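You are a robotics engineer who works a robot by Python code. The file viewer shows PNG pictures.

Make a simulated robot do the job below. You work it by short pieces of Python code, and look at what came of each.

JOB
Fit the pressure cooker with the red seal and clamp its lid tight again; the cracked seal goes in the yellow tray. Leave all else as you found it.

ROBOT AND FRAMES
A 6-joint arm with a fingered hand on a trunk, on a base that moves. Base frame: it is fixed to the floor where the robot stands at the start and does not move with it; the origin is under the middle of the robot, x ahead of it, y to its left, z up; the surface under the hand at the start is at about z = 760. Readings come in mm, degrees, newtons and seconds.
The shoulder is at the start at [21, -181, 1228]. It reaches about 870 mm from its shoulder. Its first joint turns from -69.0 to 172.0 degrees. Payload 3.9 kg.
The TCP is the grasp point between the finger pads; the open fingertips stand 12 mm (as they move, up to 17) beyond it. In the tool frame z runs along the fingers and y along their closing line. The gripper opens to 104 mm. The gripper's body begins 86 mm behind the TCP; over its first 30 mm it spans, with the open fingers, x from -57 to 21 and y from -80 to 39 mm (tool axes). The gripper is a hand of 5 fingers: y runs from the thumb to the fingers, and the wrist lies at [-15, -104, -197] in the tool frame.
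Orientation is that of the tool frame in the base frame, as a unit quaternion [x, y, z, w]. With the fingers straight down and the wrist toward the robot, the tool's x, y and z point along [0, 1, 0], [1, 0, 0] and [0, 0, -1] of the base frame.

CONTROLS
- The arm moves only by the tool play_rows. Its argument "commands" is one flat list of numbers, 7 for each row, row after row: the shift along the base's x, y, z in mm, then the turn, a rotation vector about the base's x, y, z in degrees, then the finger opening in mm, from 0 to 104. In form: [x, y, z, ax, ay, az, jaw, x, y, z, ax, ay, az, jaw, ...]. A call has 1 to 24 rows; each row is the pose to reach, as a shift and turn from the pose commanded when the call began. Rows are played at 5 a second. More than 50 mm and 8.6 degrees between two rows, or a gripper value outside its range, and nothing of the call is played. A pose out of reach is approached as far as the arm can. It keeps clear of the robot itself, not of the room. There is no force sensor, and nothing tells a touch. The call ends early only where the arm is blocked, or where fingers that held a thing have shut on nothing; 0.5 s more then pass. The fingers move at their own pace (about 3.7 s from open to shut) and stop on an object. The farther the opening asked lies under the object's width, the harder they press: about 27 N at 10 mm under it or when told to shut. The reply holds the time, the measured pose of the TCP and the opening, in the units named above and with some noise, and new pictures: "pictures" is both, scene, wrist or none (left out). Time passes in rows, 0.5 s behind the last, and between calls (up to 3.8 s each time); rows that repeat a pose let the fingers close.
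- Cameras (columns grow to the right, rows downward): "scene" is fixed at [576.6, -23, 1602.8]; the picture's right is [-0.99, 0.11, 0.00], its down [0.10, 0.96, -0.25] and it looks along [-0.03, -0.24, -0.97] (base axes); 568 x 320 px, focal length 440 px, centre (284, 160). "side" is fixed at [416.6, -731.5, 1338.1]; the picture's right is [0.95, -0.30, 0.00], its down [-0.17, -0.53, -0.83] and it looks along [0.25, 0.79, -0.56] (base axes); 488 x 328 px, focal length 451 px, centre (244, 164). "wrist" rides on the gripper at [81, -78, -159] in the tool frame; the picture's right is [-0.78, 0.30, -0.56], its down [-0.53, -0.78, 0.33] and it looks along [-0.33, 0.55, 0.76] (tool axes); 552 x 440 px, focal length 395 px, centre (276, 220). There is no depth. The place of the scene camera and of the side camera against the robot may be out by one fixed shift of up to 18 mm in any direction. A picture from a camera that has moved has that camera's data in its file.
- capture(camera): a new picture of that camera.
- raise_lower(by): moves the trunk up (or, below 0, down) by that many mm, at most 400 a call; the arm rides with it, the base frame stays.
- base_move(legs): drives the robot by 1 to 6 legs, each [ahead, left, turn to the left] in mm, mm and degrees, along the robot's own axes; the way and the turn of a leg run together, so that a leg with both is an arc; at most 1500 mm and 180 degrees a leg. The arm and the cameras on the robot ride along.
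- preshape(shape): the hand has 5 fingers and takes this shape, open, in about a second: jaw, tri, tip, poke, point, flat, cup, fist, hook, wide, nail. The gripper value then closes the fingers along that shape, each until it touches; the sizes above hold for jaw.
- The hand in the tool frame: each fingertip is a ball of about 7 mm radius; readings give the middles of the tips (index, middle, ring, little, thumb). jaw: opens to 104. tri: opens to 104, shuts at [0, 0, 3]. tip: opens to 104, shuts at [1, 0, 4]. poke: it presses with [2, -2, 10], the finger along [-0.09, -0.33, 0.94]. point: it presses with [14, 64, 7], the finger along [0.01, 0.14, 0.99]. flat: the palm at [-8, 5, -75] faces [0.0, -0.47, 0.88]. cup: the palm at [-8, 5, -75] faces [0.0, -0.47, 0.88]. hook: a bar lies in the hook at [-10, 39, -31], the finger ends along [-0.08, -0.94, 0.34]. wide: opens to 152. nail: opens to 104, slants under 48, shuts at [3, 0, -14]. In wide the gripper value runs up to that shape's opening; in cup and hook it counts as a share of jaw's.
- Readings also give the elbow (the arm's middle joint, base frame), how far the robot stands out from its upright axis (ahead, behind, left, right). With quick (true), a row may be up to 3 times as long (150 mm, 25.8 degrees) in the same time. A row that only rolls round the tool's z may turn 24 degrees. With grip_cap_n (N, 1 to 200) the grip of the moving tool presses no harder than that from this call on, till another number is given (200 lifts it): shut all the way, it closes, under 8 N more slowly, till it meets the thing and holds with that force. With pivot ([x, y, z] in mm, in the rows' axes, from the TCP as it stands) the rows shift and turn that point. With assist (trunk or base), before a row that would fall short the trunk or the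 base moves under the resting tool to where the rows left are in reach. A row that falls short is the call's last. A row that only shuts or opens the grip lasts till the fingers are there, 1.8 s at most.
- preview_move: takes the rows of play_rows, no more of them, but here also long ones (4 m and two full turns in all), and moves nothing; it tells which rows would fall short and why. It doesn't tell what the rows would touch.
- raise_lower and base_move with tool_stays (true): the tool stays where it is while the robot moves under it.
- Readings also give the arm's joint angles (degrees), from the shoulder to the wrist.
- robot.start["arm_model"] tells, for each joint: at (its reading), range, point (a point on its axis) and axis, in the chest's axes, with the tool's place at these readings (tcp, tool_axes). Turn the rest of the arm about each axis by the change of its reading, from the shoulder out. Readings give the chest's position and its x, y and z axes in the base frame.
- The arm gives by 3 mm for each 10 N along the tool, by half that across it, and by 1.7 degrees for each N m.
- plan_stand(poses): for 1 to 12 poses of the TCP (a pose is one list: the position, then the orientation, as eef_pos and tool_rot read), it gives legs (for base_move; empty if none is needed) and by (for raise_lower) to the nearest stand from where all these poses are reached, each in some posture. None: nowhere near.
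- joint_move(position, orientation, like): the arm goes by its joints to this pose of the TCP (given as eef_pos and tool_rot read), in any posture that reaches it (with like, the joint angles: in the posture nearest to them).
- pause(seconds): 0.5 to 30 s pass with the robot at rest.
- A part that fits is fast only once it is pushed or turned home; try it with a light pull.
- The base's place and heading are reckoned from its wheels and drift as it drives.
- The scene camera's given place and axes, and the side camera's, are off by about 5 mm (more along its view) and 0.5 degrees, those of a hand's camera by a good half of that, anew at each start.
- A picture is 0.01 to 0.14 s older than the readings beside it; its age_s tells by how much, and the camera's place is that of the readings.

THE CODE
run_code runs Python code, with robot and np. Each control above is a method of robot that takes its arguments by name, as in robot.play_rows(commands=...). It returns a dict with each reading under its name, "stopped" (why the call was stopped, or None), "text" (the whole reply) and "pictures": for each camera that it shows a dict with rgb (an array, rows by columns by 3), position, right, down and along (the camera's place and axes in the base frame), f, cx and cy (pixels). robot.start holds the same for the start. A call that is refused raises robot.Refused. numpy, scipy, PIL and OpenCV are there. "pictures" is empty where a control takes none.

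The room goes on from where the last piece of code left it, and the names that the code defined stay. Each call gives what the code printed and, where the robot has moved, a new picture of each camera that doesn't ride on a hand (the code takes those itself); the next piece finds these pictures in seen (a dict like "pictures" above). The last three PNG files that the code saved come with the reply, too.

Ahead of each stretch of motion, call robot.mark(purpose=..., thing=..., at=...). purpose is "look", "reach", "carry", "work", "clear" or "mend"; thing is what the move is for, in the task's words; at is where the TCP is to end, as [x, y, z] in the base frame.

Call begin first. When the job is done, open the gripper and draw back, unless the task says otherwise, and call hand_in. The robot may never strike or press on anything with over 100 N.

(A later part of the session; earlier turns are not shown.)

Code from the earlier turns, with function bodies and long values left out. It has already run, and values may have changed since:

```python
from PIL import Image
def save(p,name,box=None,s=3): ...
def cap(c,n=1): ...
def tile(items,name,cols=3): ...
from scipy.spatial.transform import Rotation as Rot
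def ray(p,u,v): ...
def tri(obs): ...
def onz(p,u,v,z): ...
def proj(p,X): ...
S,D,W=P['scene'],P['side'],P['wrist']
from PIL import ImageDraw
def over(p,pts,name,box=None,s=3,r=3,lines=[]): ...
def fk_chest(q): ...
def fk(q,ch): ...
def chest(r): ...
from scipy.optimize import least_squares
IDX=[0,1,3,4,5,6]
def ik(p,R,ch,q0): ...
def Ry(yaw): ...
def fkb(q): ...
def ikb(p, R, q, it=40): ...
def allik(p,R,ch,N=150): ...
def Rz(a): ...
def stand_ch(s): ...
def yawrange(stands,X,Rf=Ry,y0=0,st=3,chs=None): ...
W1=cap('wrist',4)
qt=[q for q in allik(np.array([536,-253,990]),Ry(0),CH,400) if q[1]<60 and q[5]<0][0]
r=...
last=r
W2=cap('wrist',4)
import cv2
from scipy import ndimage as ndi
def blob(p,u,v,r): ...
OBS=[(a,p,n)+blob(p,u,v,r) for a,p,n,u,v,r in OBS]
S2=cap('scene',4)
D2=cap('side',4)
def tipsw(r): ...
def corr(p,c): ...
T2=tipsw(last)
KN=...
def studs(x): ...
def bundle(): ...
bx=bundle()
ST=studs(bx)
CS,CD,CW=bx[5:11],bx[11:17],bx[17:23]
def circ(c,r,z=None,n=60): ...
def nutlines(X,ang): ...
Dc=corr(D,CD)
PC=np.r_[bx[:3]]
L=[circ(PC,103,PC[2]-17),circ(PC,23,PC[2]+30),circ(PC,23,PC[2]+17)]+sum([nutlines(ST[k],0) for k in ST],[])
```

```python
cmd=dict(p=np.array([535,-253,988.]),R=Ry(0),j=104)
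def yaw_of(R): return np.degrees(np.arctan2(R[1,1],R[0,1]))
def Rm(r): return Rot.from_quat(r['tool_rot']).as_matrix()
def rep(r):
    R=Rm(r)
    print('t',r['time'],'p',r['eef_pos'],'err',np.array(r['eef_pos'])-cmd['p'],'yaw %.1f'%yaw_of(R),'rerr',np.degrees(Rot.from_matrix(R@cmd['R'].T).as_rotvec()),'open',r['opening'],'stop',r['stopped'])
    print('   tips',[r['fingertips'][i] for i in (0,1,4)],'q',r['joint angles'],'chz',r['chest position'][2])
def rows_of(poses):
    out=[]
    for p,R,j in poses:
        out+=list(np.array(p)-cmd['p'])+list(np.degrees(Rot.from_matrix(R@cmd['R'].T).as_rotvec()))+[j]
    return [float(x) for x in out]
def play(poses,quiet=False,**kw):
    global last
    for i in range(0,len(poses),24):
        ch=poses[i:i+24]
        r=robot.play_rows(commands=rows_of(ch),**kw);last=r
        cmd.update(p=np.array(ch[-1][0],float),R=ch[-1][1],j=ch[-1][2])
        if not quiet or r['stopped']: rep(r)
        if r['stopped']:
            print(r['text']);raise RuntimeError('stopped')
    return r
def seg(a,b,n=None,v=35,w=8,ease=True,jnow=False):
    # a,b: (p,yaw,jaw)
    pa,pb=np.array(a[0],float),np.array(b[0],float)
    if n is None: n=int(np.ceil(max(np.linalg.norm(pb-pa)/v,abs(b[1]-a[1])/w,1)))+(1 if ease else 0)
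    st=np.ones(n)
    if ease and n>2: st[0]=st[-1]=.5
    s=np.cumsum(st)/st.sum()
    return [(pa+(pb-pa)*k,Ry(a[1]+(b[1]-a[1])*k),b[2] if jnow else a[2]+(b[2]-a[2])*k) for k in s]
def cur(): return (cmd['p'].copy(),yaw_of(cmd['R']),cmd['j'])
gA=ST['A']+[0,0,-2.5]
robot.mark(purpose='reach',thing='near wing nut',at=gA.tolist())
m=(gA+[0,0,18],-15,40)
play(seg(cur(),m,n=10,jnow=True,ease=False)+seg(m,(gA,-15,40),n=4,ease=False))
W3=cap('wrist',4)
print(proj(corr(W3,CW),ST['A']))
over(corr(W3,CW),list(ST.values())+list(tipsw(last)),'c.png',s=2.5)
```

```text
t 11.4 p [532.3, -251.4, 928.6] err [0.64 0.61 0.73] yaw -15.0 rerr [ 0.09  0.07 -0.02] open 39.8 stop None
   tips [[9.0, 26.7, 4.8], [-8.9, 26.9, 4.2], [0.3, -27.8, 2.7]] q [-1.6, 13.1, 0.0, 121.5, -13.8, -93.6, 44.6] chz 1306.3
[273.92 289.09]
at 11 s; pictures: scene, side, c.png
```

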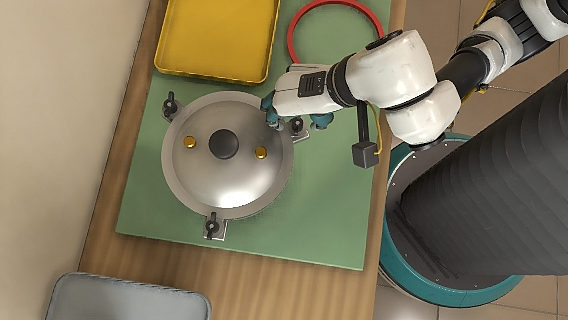

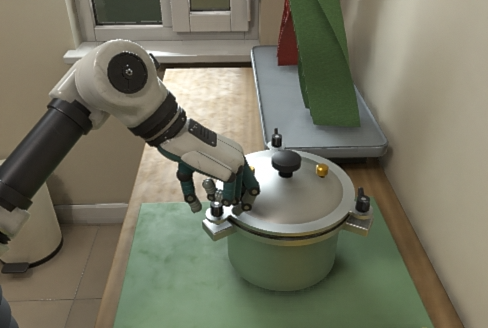

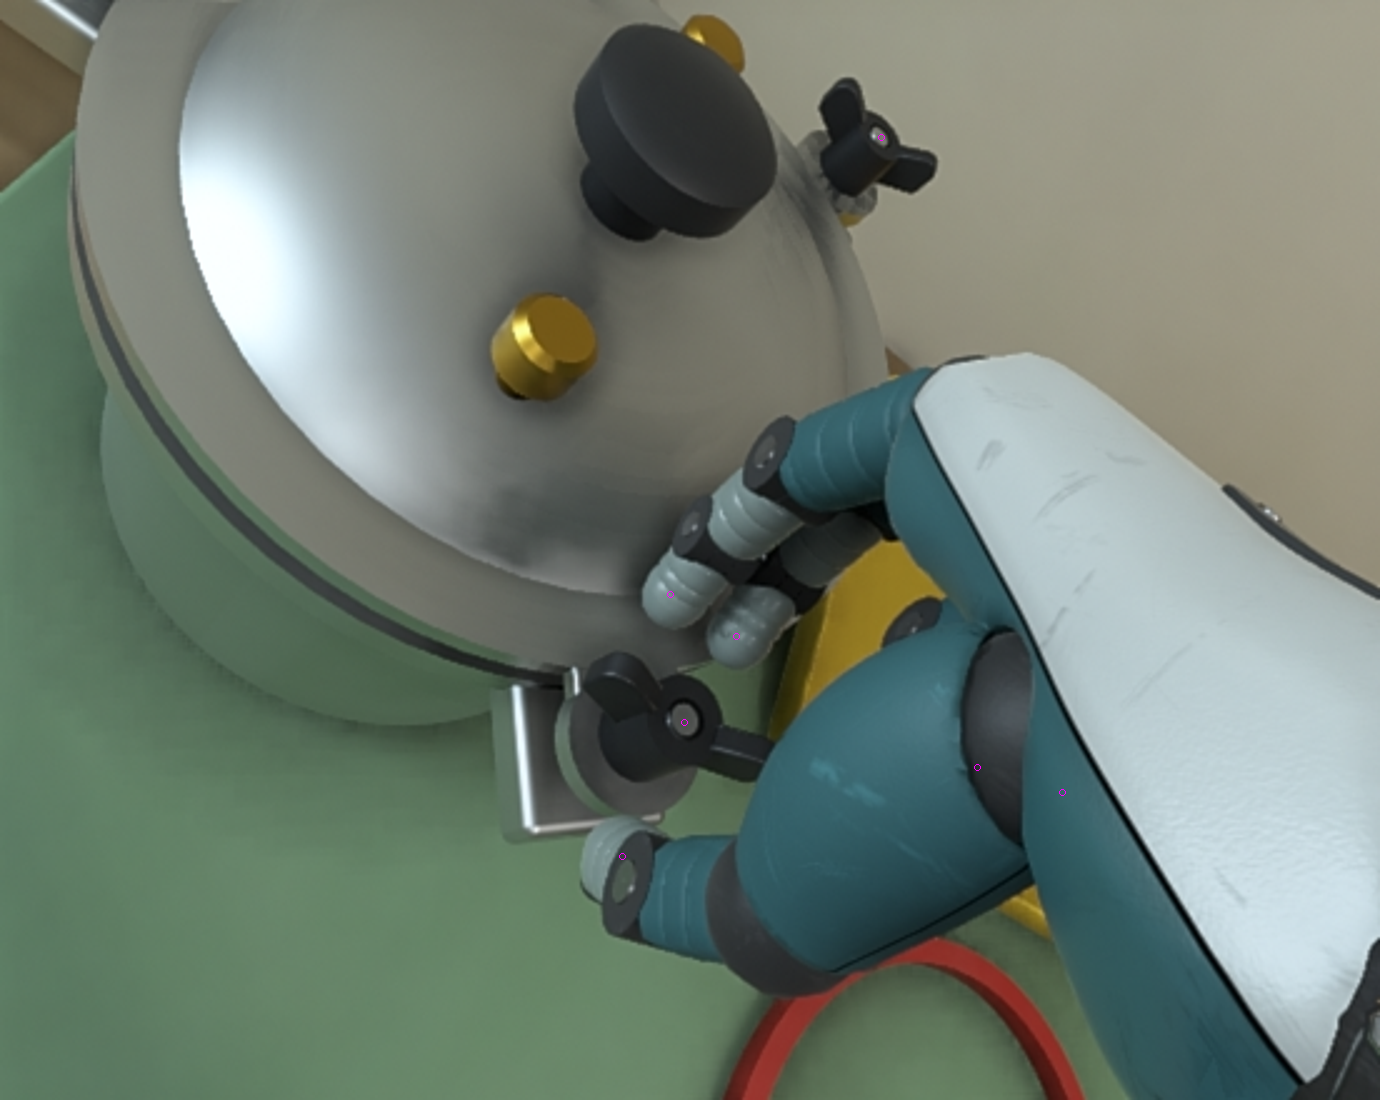

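```python
def preview(poses):
    r=robot.preview_move(commands=rows_of(poses));print('preview:',r['text'][:600])
preview(seg(cur(),(gA,130,0),n=20))
play([(gA,Ry(-15),0)])
W4=cap('wrist',2)
robot.mark(purpose='work',thing='near wing nut: unscrew',at=gA.tolist())
play(seg(cur(),(gA,45,0),w=7))
W5=cap('wrist',2)
BX=(190,205,360,365)
tile([(W4,BX,4),(W5,BX,4)],'c.png')
def studpix():
    s=cap('scene',3);d=cap('side',3)
    print([(o[0],o[2],np.round(np.array(blob(s if o[0]=='S' else d,o[3],o[4],3.5 if o[0]=='S' else (2.3 if o[2]=='C' else 3)))-o[3:5],2).tolist()) for o in OBS[:6]])
    return s,d
s,d=studpix()
```

```text
preview: every row is in reach
fingertips at the last pose, as now bent (base frame): [[507.0, -237.0, 924.0], [521.0, -226.0, 924.0], [555.0, -241.0, 983.0], [565.0, -234.0, 990.0], [550.0, -273.0, 925.0]]
t 13.3 p [530.7, -252.2, 927.9] err [-0.96 -0.19  0.03] yaw -15.0 rerr [ 0.25  0.05 -0.02] open 9.1 stop None
   tips [[7.5, 10.7, 4.6], [-9.0, 10.0, 3.4], [0.5, -13.6, 2.0]] q [-1.7, 13.0, 0.0, 121.4, -13.9, -93.4, 44.6] chz 1306.5
t 16.1 p [533.1, -251.1, 929.0] err [1.44 0.91 1.13] yaw 45.0 rerr [ 0.21 -0.09 -0.03] open 5.7 stop None
   tips [[12.1, 10.9, 4.3], [-7.9, 8.9, 2.8], [-2.5, -10.9, 2.0]] q [-17.9, 56.1, 0.0, 125.2, 41.9, -56.9, 16.6] chz 1305.2
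[('S', 'A', [0.87, -0.86]), ('S', 'B', [1.08, -0.52]), ('S', 'C', [-0.36, 0.1]), ('D', 'A', [0.29, 0.57]), ('D', 'B', [-1.69, 0.28]), ('D', 'C', [0.29, -0.17])]
at 16 s; pictures: scene, side, c.png
```

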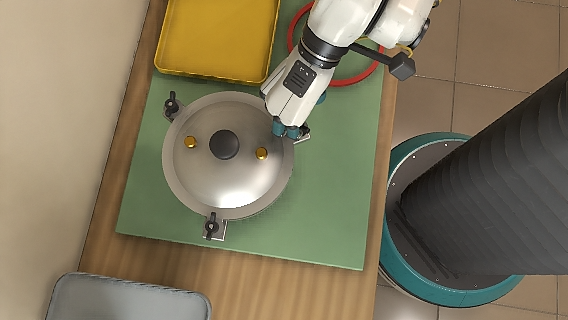

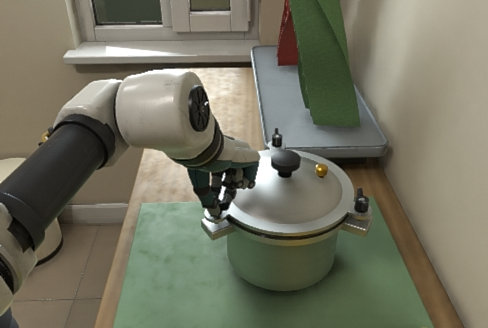

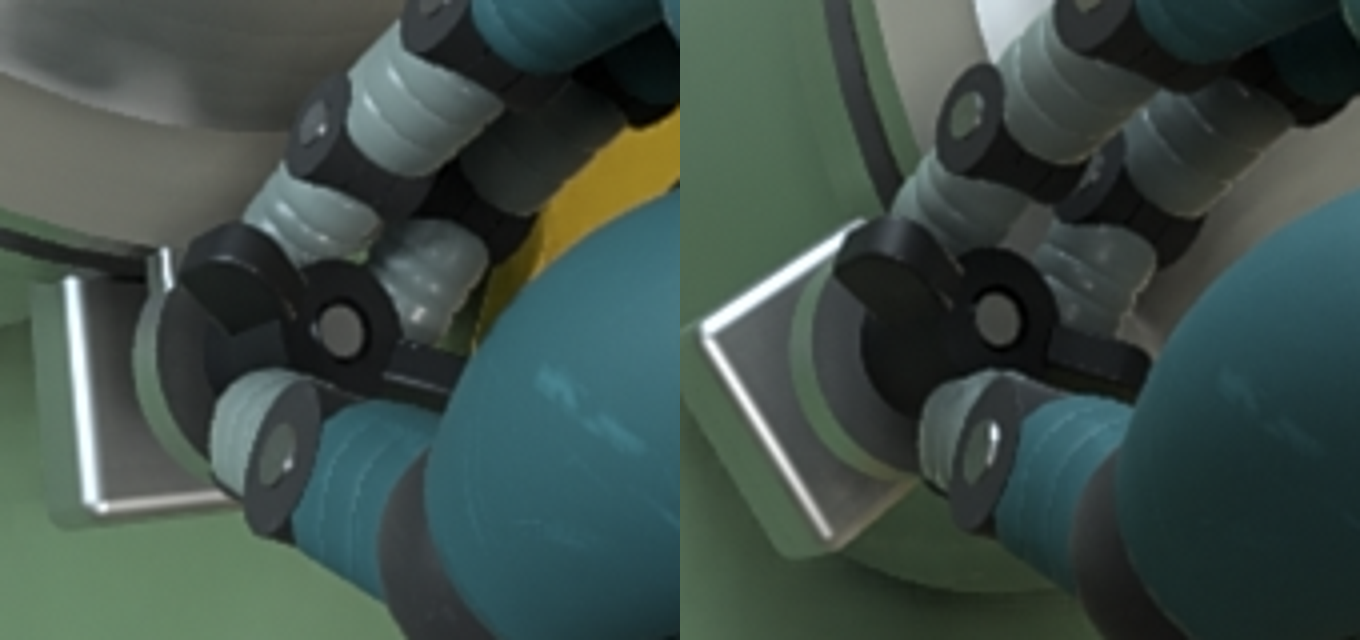

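```python
ZS=930.4
def studw(p,guess,r=None):
    pc=corr(p,CW);u,v=proj(pc,guess)
    dist=(guess-pc['position'])@pc['along']
    u,v=blob(p,u,v,r or 4.6*395/dist);return onz(pc,u,v,guess[2]),(u,v)
for p in (W3,W4,W5): print(studw(p,ST['A']))
print(onz(corr(W5,CW),190+317/4,205+319/4,ZS))
def ikpath(poses,r=None):
    r=r or last;cp,cR=chest(r);q=np.array([r['joint angles']]);out=[]
    for p,R,j in poses:
        q,e=ikb((cR.T@(p-cp))[None],(cR.T@R)[None],q,it=12);out.append(np.r_[yaw_of(R),q[0,IDX],e])
    return np.array(out)
print(ikpath([(gA,Ry(y),0) for y in range(45,141,10)]))
print(ikpath([(gA,Ry(y),0) for y in range(45,-76,-10)]))
over(corr(W5,CW),list(ST.values()),'c.png',s=2.5,lines=[circ(PC,106,ZS-18)])
```

```text
(array([ 532.02, -251.55,  930.37]), (np.float64(273.21), np.float64(288.16)))
(array([ 532.5 , -251.72,  930.37]), (np.float64(274.93), np.float64(287.82)))
(array([ 531.91, -249.78,  930.37]), (np.float64(269.09), np.float64(284.95)))
[ 532.02 -249.72  930.4 ]
[[  45.    -18.18   56.44  124.5    42.52  -56.07   16.15    0.  ]
 [  55.    -17.98   61.17  122.59   53.66  -51.95    4.24    0.  ]
 [  65.    -15.57   63.09  120.05   65.29  -52.27  -10.51    0.  ]
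 [  75.    -11.26   62.21  116.77   75.12  -57.27  -25.62    0.  ]
 [  85.     -6.     59.45  112.96   81.6   -65.47  -39.      0.  ]
 [  95.     -0.5    55.77  108.94   84.99  -75.19  -50.36    0.  ]
 [ 105.      4.86   51.76  104.93   86.1   -85.36  -60.21    0.  ]
 [ 115.      9.89   47.69  101.06   85.56  -95.39  -69.13    0.  ]
 [ 125.     14.47   43.68   97.45   83.75 -104.98  -77.59    0.  ]
 [ 135.     18.53   39.77   94.18   80.82 -113.96  -85.97    0.  ]]
[[  45.    -18.18   56.44  124.5    42.52  -56.07   16.15    0.  ]
 [  35.    -16.67   49.63  125.86   32.58  -62.96   24.55    0.  ]
 [  25.    -14.14   41.66  126.56   23.24  -70.79   30.16    0.  ]
 [  15.    -11.14   33.42  126.44   13.88  -78.17   34.05    0.  ]
 [   5.     -8.01   25.68  125.44    4.41  -84.31   37.28    0.  ]
 [  -5.     -4.94   18.98  123.62   -4.86  -89.11   40.77    0.  ]
 [ -15.     -1.99   13.55  121.12  -13.48  -92.96   45.06    0.  ]
 [ -25.      0.88    9.38  118.08  -21.07  -96.44   50.34    0.  ]
 [ -35.      3.71    6.37  114.64  -27.4  -100.01   56.53    0.  ]
 [ -45.      6.56    4.35  110.91  -32.33 -103.93   63.43    0.  ]
 [ -55.      9.44    3.16  106.97  -35.79 -108.27   70.88    0.  ]
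 [ -65.     12.35    2.63  102.91  -37.77 -112.98   78.78    0.  ]
 [ -75.     15.27    2.61   98.84  -38.3  -115.     87.09   15.35]]
at 16 s; pictures: c.png
```

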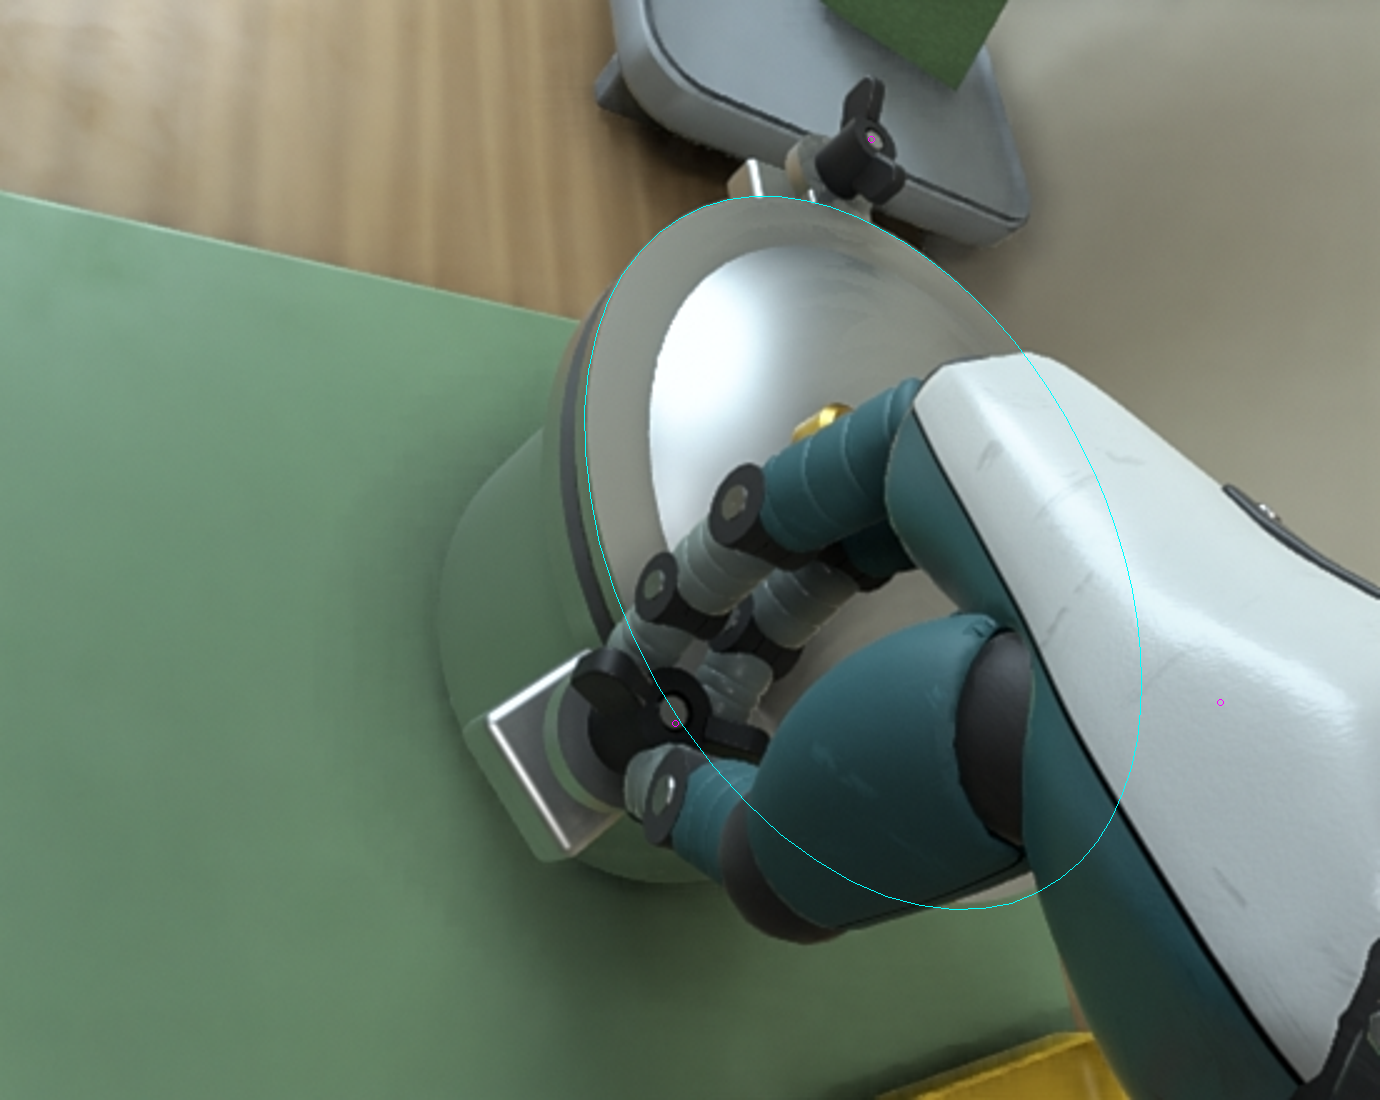

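```python
gA=np.array([531.2,-251.3,928.2])
play(seg(cur(),(gA,127,0),w=7),grip_cap_n=14)
W6=cap('wrist',3)
print(studw(W6,ST['A']))
s,d=studpix()
tile([(W5,BX,4),(W6,BX,4),(D,(185,170,265,245),8.5),(d,(185,170,265,245),8.5)],'c.png',2)
```

```text
t 19.0 p [533.0, -249.9, 929.6] err [1.8 1.4 1.4] yaw 127.2 rerr [ 0.22 -0.29  0.2 ] open 8.2 stop None
   tips [[10.3, 12.1, 4.3], [-8.9, 5.9, 1.9], [2.4, -11.7, 2.3]] q [15.5, 42.6, 0.0, 97.9, 83.2, -106.9, -78.3] chz 1305.1
(array([ 529.89, -249.19,  930.37]), (np.float64(269.33), np.float64(284.19)))
[('S', 'A', [-3.44, -0.47]), ('S', 'B', [1.25, -0.58]), ('S', 'C', [-0.37, 0.09]), ('D', 'A', [-1.54, -0.85]), ('D', 'B', [-1.6, 0.28]), ('D', 'C', [-0.03, 0.08])]
at 19 s; pictures: scene, side, c.png
```

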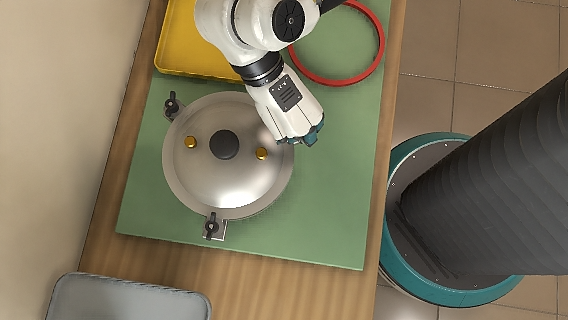

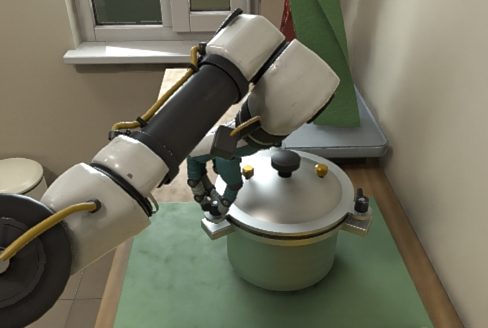

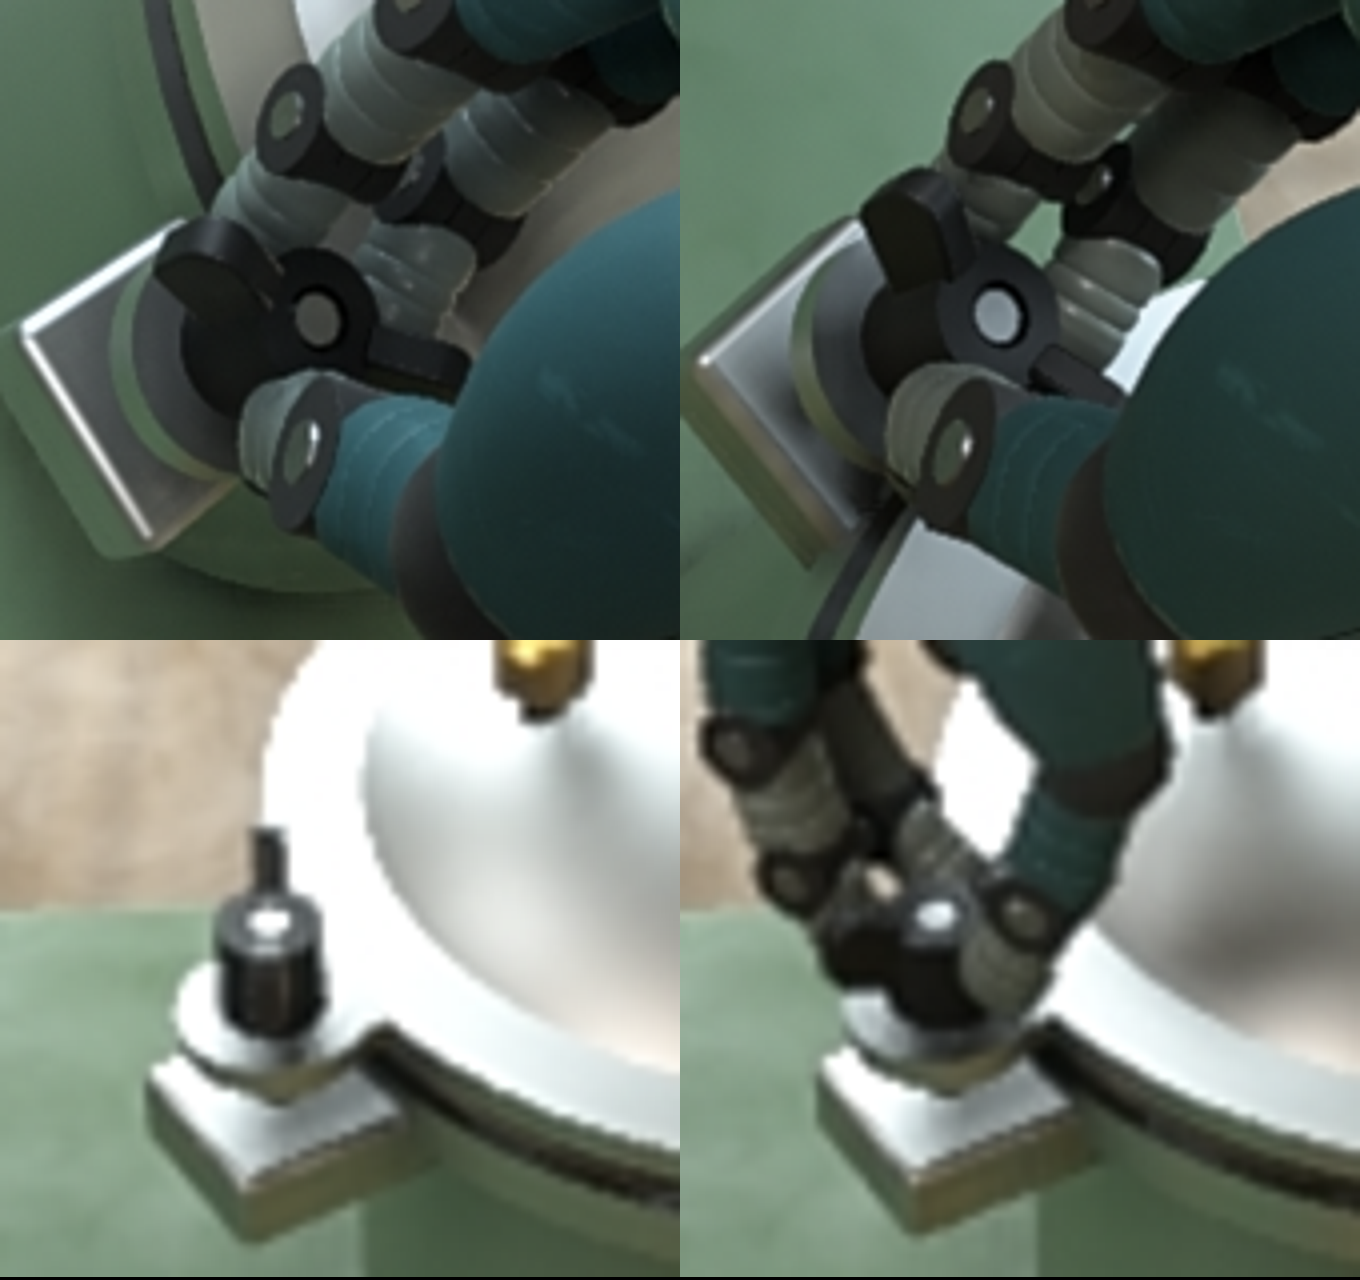

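```python
play([(gA,Ry(127),32)])
W7=cap('wrist',3);s7,d7=studpix()
NP=dict(prof=np.array([(8.5,0.5),(17,5),(20,5),(22,2),(21.5,-5),(8.5,-11)],float),th=5.5,hr=9.,hh=18.)
def nutparts(X,ang,Rn=None):
    Rn=Rz(ang) if Rn is None else Rn@Rz(ang)
    parts=[np.r_[circ([0,0,0],NP['hr'],n=24),circ([0,0,-NP['hh']],NP['hr'],n=24)]]
    for s in(1,-1): parts.append(np.array([(t*NP['th']/2,s*a,b) for a,b in NP['prof'] for t in(1,-1)]))
    return [q@Rn.T+X for q in parts]
def sil(pc,parts,box,ss=4):
    m=np.zeros(((box[3]-box[1])*ss,(box[2]-box[0])*ss),np.uint8)
    for q in parts:
        uv=((proj(pc,q)-box[:2])*ss-.5)*16
        cv2.fillConvexPoly(m,cv2.convexHull(np.round(uv).astype(np.int32)),255,shift=4)
    return cv2.resize(m,(box[2]-box[0],box[3]-box[1]),interpolation=cv2.INTER_AREA)/255.
def darkmask(p,box):
    a=p['rgb'][box[1]:box[3],box[0]:box[2]].astype(float)
    g=a.mean(2);teal=(a[...,1]-a[...,0])/(g+10)
    return np.clip((78-g)/20,0,1)*np.clip((.24-teal)/.08,0,1)
from scipy.optimize import minimize
def mkbox(pc,X,rad=32):
    u,v=proj(pc,X);h=int(rad*pc['f']/((X-pc['position'])@pc['along']));H,Wd=pc['rgb'].shape[:2]
    return (max(int(u)-h,0),max(int(v)-h,0),min(int(u)+h,Wd),min(int(v)+h,H))
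def nutang(pc,X,a0,span=60):
    box=mkbox(pc,X);dm=darkmask(pc,box)*2-1
    an=np.arange(a0-span,a0+span+1,2.);sc=[(sil(pc,nutparts(X,a),box)*dm).sum() for a in an]
    return an[np.argmax(ndi.gaussian_filter1d(sc,1))]
def nutover(pc,X,a,size=600,Rn=None,rad=36):
    box=mkbox(pc,X,rad);s=size/(box[2]-box[0]);im=over(pc,[X],None,box,s);dd=ImageDraw.Draw(im)
    for q in nutparts(X,a,Rn):
        h=cv2.convexHull(((proj(pc,q)-box[:2])*s).astype(np.float32))[:,0];dd.line([tuple(x) for x in np.r_[h,h[:1]].tolist()],fill=(0,255,255))
    return im
def grid(ims,name,cols=3):
    w=max(i.width for i in ims);h=max(i.height for i in ims);rows=(len(ims)+cols-1)//cols
    o=Image.new('RGB',(w*min(cols,len(ims)),h*rows))
    for k,i in enumerate(ims): o.paste(i,((k%cols)*w,(k//cols)*h))
    o.save(name)
ims=[]
for p,a0 in ((W2,-15),(W3,-15),(W5,45),(W6,110),(W7,110)):
    X,_=studw(p,np.array([531,-250.5,ZS]));a=nutang(corr(p,CW),X,a0);print(X,a);ims.append(nutover(corr(p,CW),X,a,500))
ims.append(nutover(corr(d7,CD),X,a,500))
grid(ims,'c.png')
```

```text
t 21.1 p [531.3, -249.8, 927.9] err [ 0.1  1.5 -0.3] yaw 127.0 rerr [ 0.15 -0.07 -0.02] open 33.1 stop None
   tips [[9.4, 23.4, 4.0], [-7.8, 23.1, 3.0], [0.8, -23.9, 1.9]] q [15.3, 42.6, 0.0, 97.9, 83.1, -107.0, -78.2] chz 1304.2
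[('S', 'A', [-2.73, -1.11]), ('S', 'B', [1.29, -0.6]), ('S', 'C', [-0.4, 0.07]), ('D', 'A', [-1.64, -0.86]), ('D', 'B', [-1.6, 0.28]), ('D', 'C', [0.23, -1.77])]
[ 531.98 -252.03  930.4 ] -13.0
[ 532.01 -251.54  930.4 ] -11.0
[ 531.88 -249.78  930.4 ] 57.0
[ 529.87 -249.22  930.4 ] 50.0
[ 529.68 -251.3   930.4 ] 110.0
at 21 s; pictures: scene, side, c.png
```

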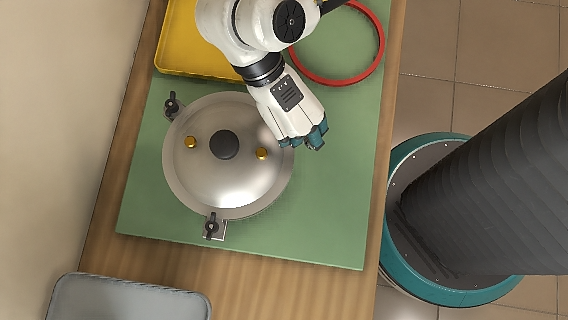

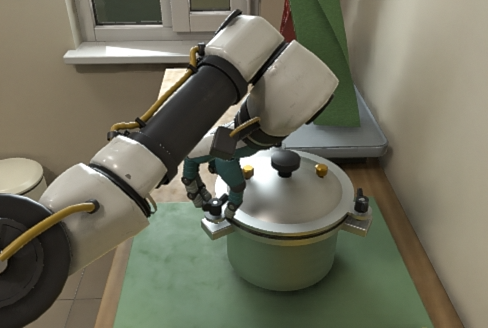

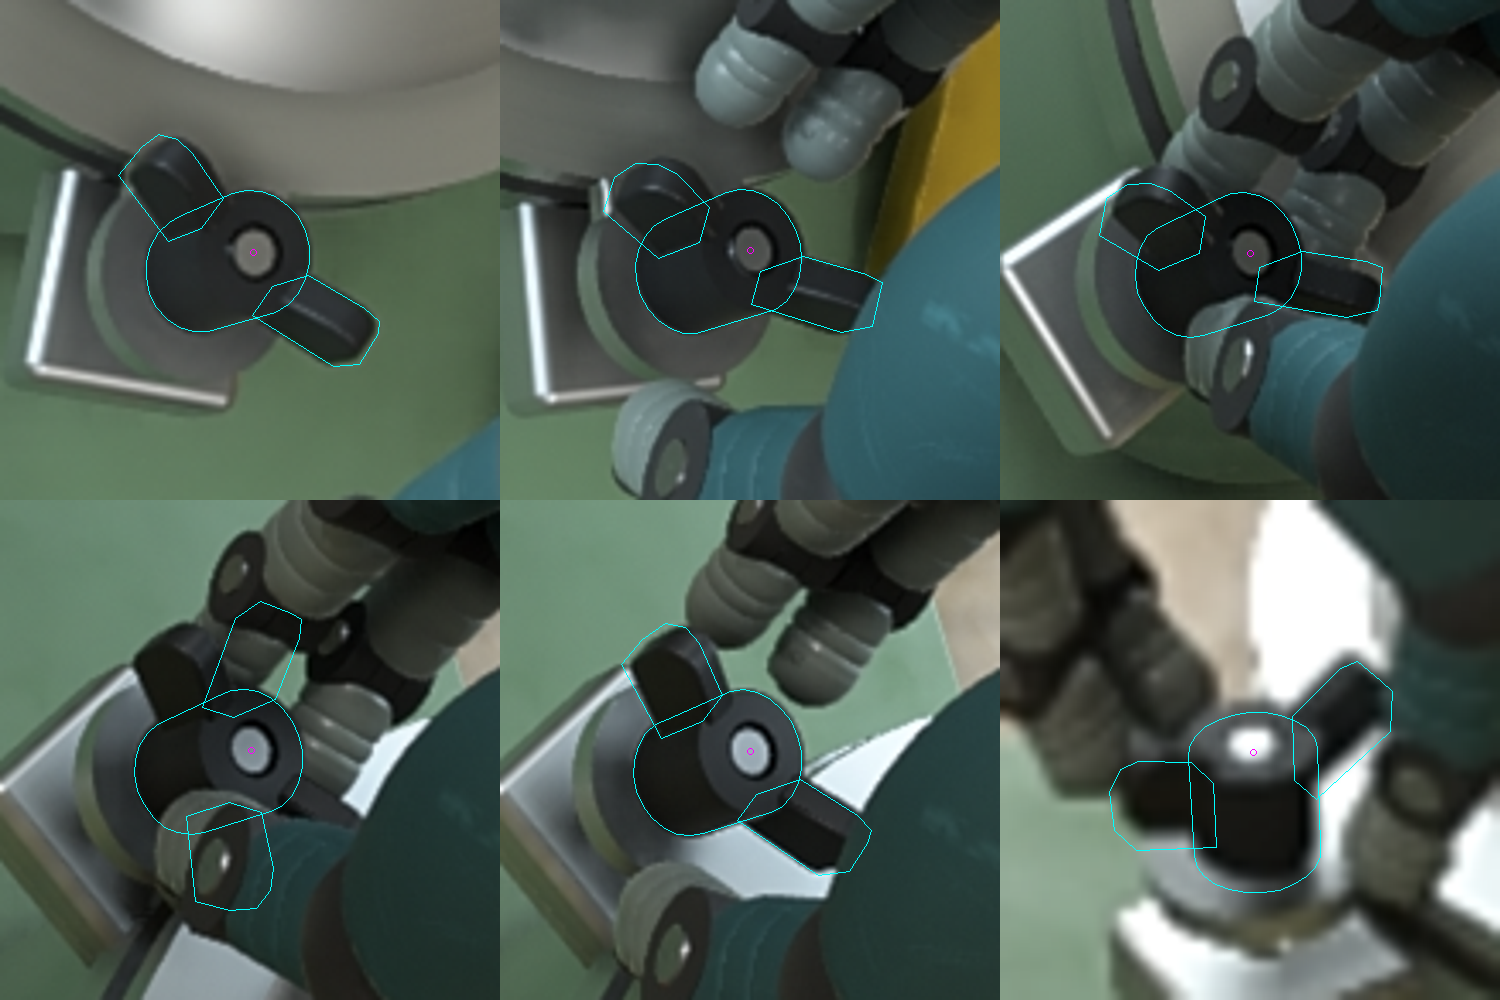

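```python
def swing(a,b,lift=27,w=17,n=None):
    pa,pb=np.array(a[0],float),np.array(b[0],float)
    n=n or int(np.ceil(max(abs(b[1]-a[1])/w,np.linalg.norm(pb-pa)/30)))+5
    st=np.ones(n);st[:3]=[.1,.4,.8];st[-4:]=[.8,.45,.15,0.02];s=np.cumsum(st)/st.sum()
    h=np.ones(n);h[:2]=[.4,.85];h[-3:]=[.8,.35,0]
    return [(pa+(pb-pa)*k+[0,0,lift*hh],Ry(a[1]+(b[1]-a[1])*k),b[2]) for k,hh in zip(s,h)]
gA=np.array([530.3,-251.6,928.6])
robot.mark(purpose='work',thing='near wing nut: unscrew',at=gA.tolist())
play(swing(cur(),(gA,-62,32)),quick=True)
W8=cap('wrist',3);s8,d8=studpix()
X,_=studw(W8,np.array([531,-250.5,ZS]));a=nutang(corr(W8,CW),X,-70,30);print(X,a)
grid([nutover(corr(W8,CW),X,a,500),nutover(corr(d8,CD),X,a,500),nutover(corr(s8,CS),X,a,500)],'c.png')
print([robot.capture(camera='wrist')['pictures']['wrist']['position'] for i in range(3)])
```

```text
t 25.2 p [530.2, -251.0, 929.7] err [-0.1  0.6  1.1] yaw -61.9 rerr [ 0.03 -0.11  0.13] open 33.1 stop None
   tips [[9.4, 23.4, 4.0], [-7.8, 23.1, 3.0], [0.8, -23.9, 1.9]] q [11.5, 2.1, 0.0, 104.9, -38.2, -111.9, 75.6] chz 1303.6
[('S', 'A', [1.73, 1.41]), ('S', 'B', [1.28, -0.62]), ('S', 'C', [-0.42, 0.07]), ('D', 'A', [2.16, 0.21]), ('D', 'B', [-1.63, 0.3]), ('D', 'C', [0.23, -0.16])]
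[ 531.32 -250.13  930.4 ] -66.0
[array([ 563.8, -145.1, 1087.7]), array([ 563.8, -145.1, 1087.7]), array([ 563.8, -145.1, 1087.7])]
at 25 s; pictures: scene, side, c.png
```

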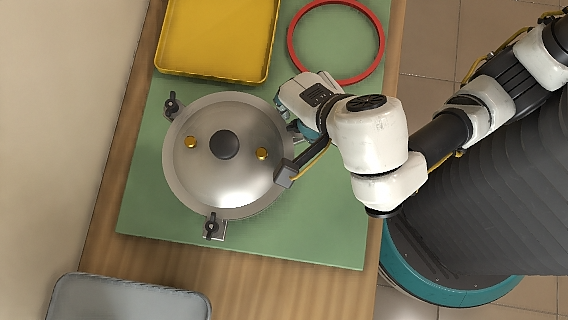

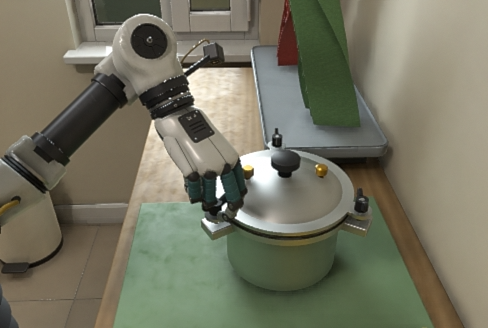

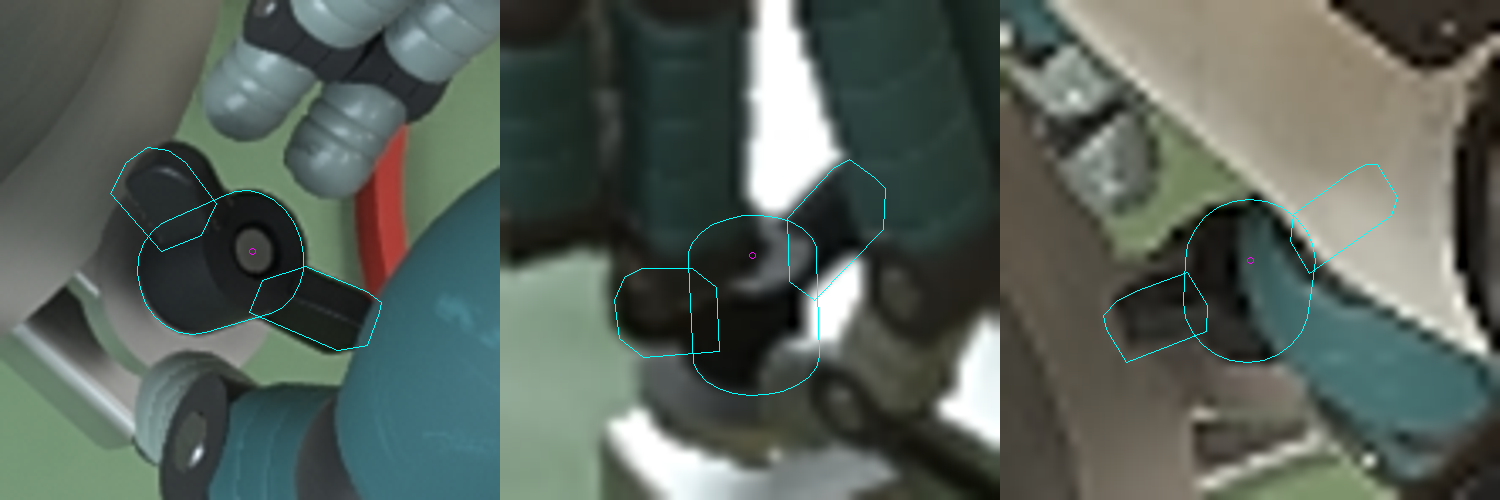

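```python
print(tri([(corr(W7,CW),)+studw(W7,X)[1],(corr(W8,CW),)+studw(W8,X)[1]]))
play([(gA,Ry(-62),0)],grip_cap_n=16)
gA=gA+[0,0,1.2]
play(seg(cur(),(gA,125,0),n=24))
W9=cap('wrist',3);s9,d9=studpix()
print(studw(W9,X))
tile([(W6,BX,4),(W9,BX,4),(d7,(195,180,245,227),13.6),(d9,(195,180,245,227),13.6)],'c.png',2)
```

```text
(array([ 530.44, -250.72,  929.36]), array([0.68, 0.68]))
t 27.1 p [530.0, -251.1, 929.7] err [-0.3  0.5  1.1] yaw -61.8 rerr [0.08 0.14 0.24] open 8.4 stop None
   tips [[7.6, 11.9, 3.7], [-8.2, 8.8, 4.2], [0.6, -13.7, 2.5]] q [11.5, 2.1, 0.0, 104.9, -38.2, -111.9, 75.6] chz 1303.6
t 32.3 p [531.0, -250.3, 930.3] err [0.7 1.3 0.5] yaw 124.9 rerr [ 0.57 -0.3  -0.09] open 9.4 stop None
   tips [[9.2, 10.8, 4.0], [-10.1, 9.3, 3.9], [0.0, -12.7, 2.5]] q [13.8, 44.3, 0.0, 99.3, 84.6, -104.1, -76.5] chz 1303.8
[('S', 'A', [-2.4, -1.77]), ('S', 'B', [1.39, -0.5]), ('S', 'C', [-0.34, -0.09]), ('D', 'A', [-1.59, -0.89]), ('D', 'B', [-1.58, 0.27]), ('D', 'C', [0.04, -0.58])]
(array([ 529.74, -249.94,  930.4 ]), (np.float64(271.88), np.float64(288.68)))
at 32 s; pictures: scene, side, c.png
```

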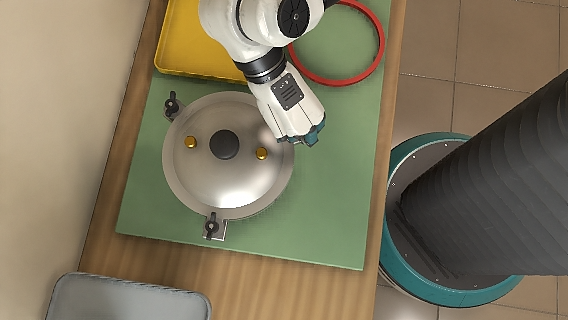

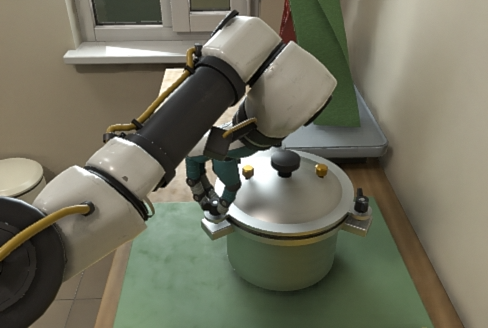

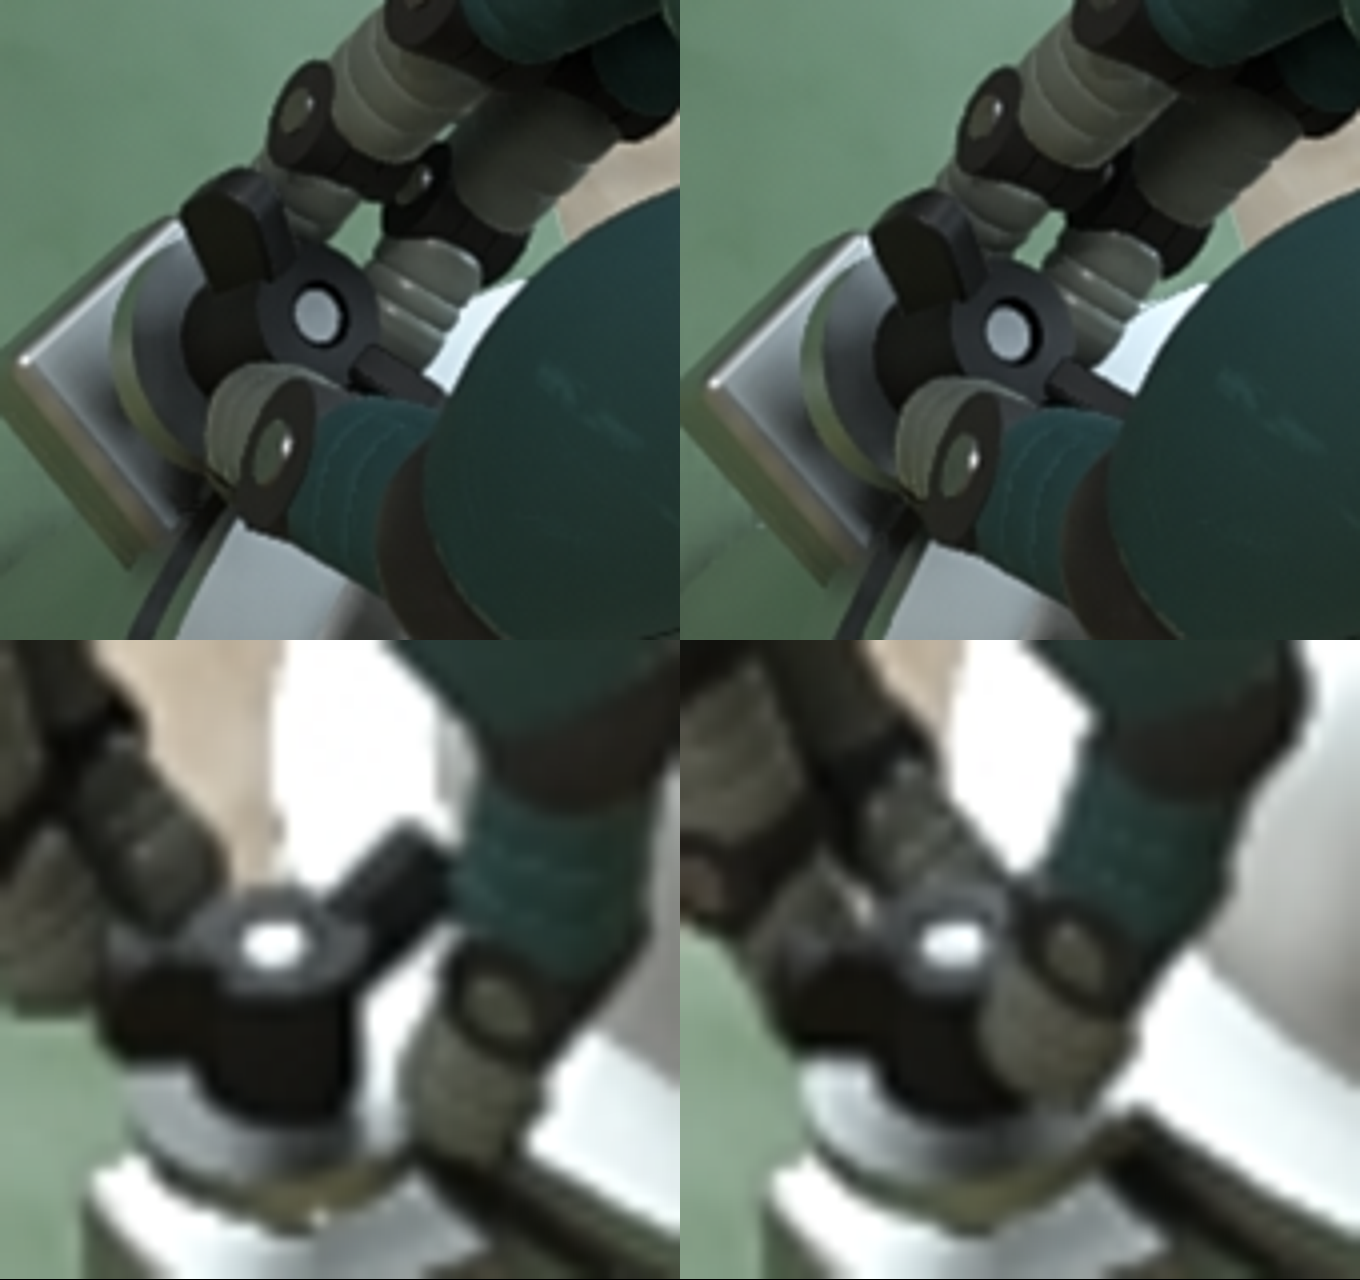

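```python
play(seg(cur(),(gA+[0,0,3],125,0),n=2))
W10=cap('wrist',3);s10,d10=studpix()
tile([(W9,BX,4),(W10,BX,4),(d9,(195,180,245,227),13.6),(d10,(195,180,245,227),13.6)],'c.png',2)
```

```text
t 33.0 p [531.3, -250.0, 930.6] err [ 1.   1.6 -2.2] yaw 125.0 rerr [ 0.29 -0.15  0.02] open 9.0 stop None
   tips [[9.2, 10.8, 4.0], [-10.1, 9.3, 3.9], [0.0, -12.7, 2.5]] q [13.8, 44.5, 0.0, 99.4, 84.9, -104.2, -76.4] chz 1304.4
[('S', 'A', [-1.98, -2.03]), ('S', 'B', [1.39, -0.4]), ('S', 'C', [0.44, 0.24]), ('D', 'A', [-1.54, -0.5]), ('D', 'B', [-1.55, 0.24]), ('D', 'C', [0.12, -0.46])]
at 33 s; pictures: scene, side, c.png
```

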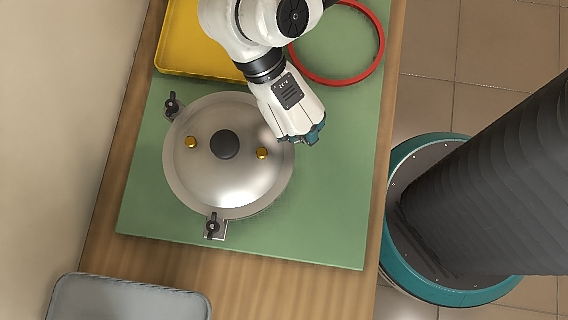

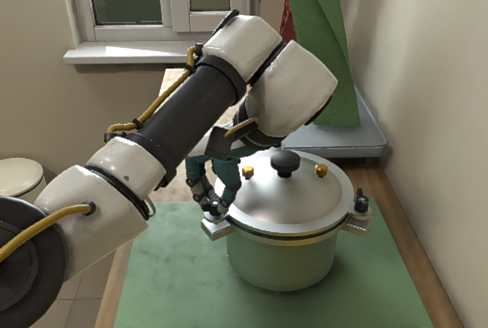

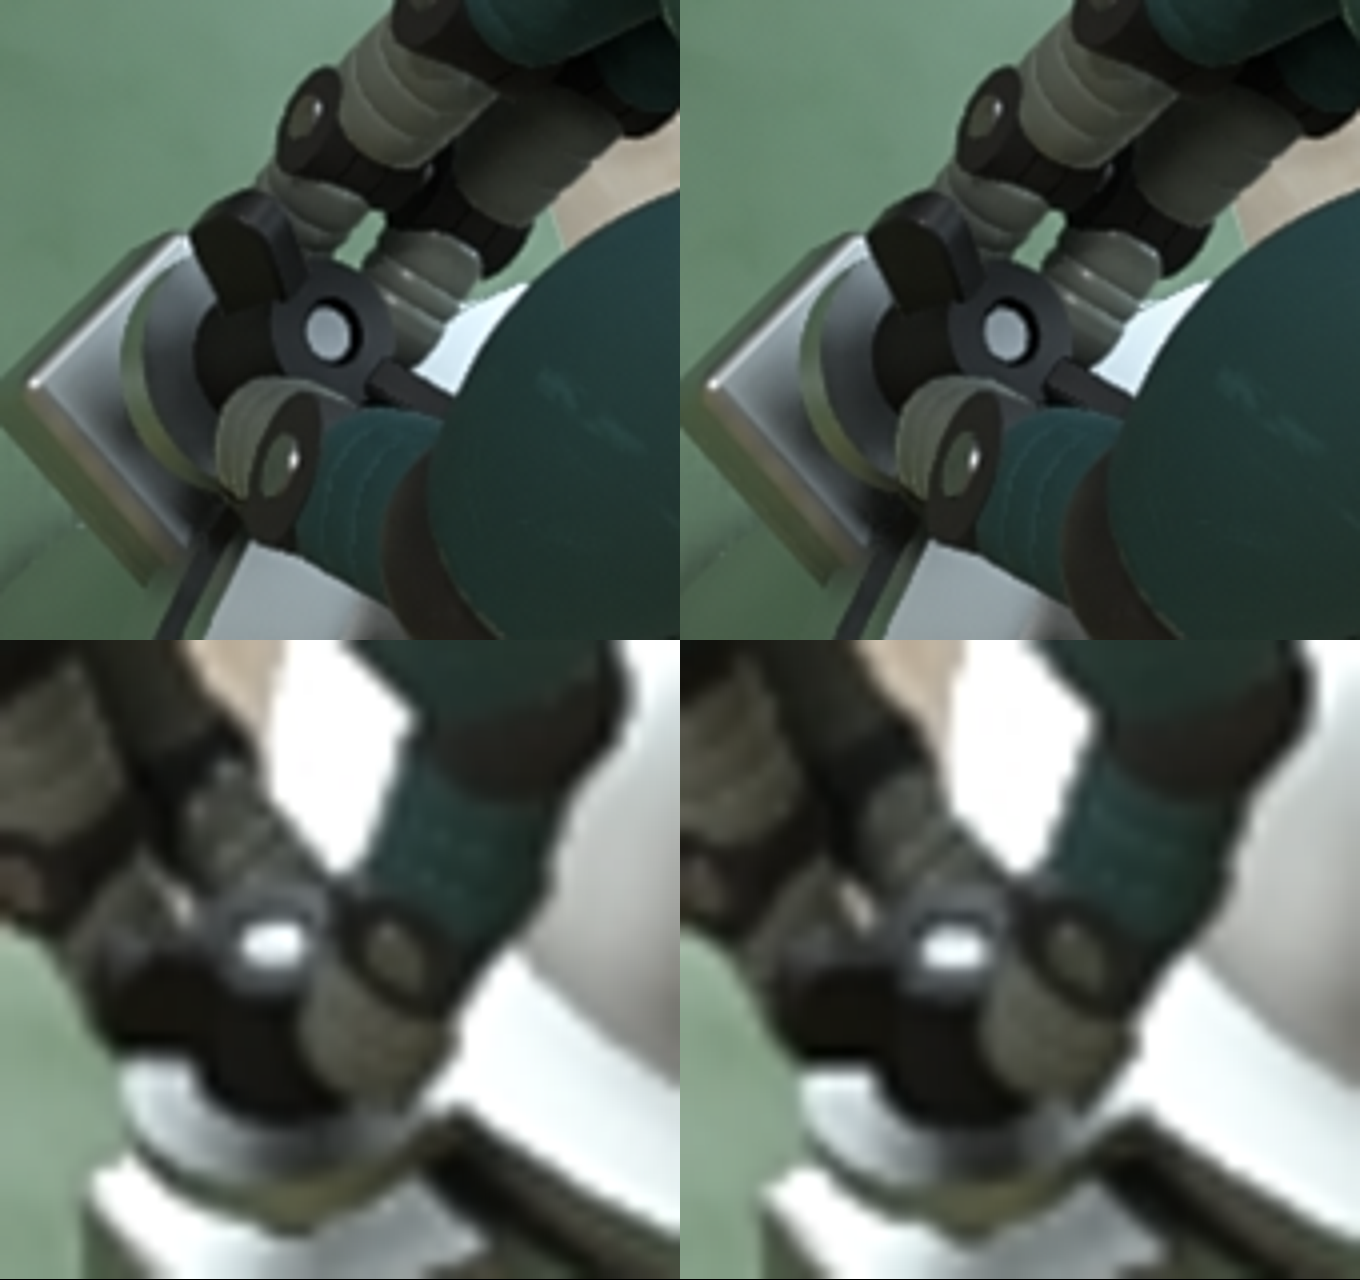

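```python
def unstroke(g,y0,y1,rise=.7,pull=2.5,cap_n=16,regrip=True):
    if regrip:
        play([(cmd['p'],cmd['R'],30)],quiet=True)
        play(swing(cur(),(g,y0,30)),quick=True,quiet=True)
    play([(g,Ry(y0),0)],grip_cap_n=cap_n)
    wa=cap('wrist',2)
    ps=seg(cur(),(g+[0,0,rise],y1,0),n=min(24,int(np.ceil(abs(y1-y0)/8))+1))
    for k,f in zip((-3,-2,-1),(.3,.7,1)): ps[k]=(ps[k][0]+[0,0,pull*f],)+ps[k][1:]
    play(ps)
    wb=cap('wrist',2)
    return wa,wb
gA=np.array([529.9,-251.7,929.0])
robot.mark(purpose='work',thing='near wing nut: unscrew',at=gA.tolist())
wa,wb=unstroke(gA,-62,127)
s,d=studpix()
tile([(wa,BX,4),(wb,BX,4),(d10,(195,180,245,227),13.6),(d,(195,180,245,227),13.6)],'c.png',2)
```

```text
t 38.0 p [530.1, -251.4, 957.6] err [ 0.2  0.3 28.6] yaw 60.9 rerr [  0.14   0.03 122.93] open 0.1 stop None
   tips [[9.2, 3.5, 4.1], [-8.7, 2.5, 3.8], [-0.3, -4.6, 3.1]] q [-25.1, 81.0, 0.0, 125.3, 62.0, -37.8, 9.2] chz 1304.9
t 40.8 p [528.0, -250.5, 958.4] err [-1.9  1.2 26.2] yaw 136.9 rerr [ 0.25 -0.4   9.92] open 0.1 stop None
   tips [[9.3, 1.1, 2.9], [-8.5, 2.9, 2.9], [-0.3, -7.4, 2.6]] q [19.2, 42.3, 0.0, 98.9, 85.7, -115.5, -82.2] chz 1305.9
[('S', 'A', [2.77, -0.85]), ('S', 'B', [1.39, -0.4]), ('S', 'C', [0.62, 0.16]), ('D', 'A', [-1.55, -0.51]), ('D', 'B', [-1.52, 0.25]), ('D', 'C', [-0.63, -0.01])]
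at 42 s; pictures: scene, side, c.png
```

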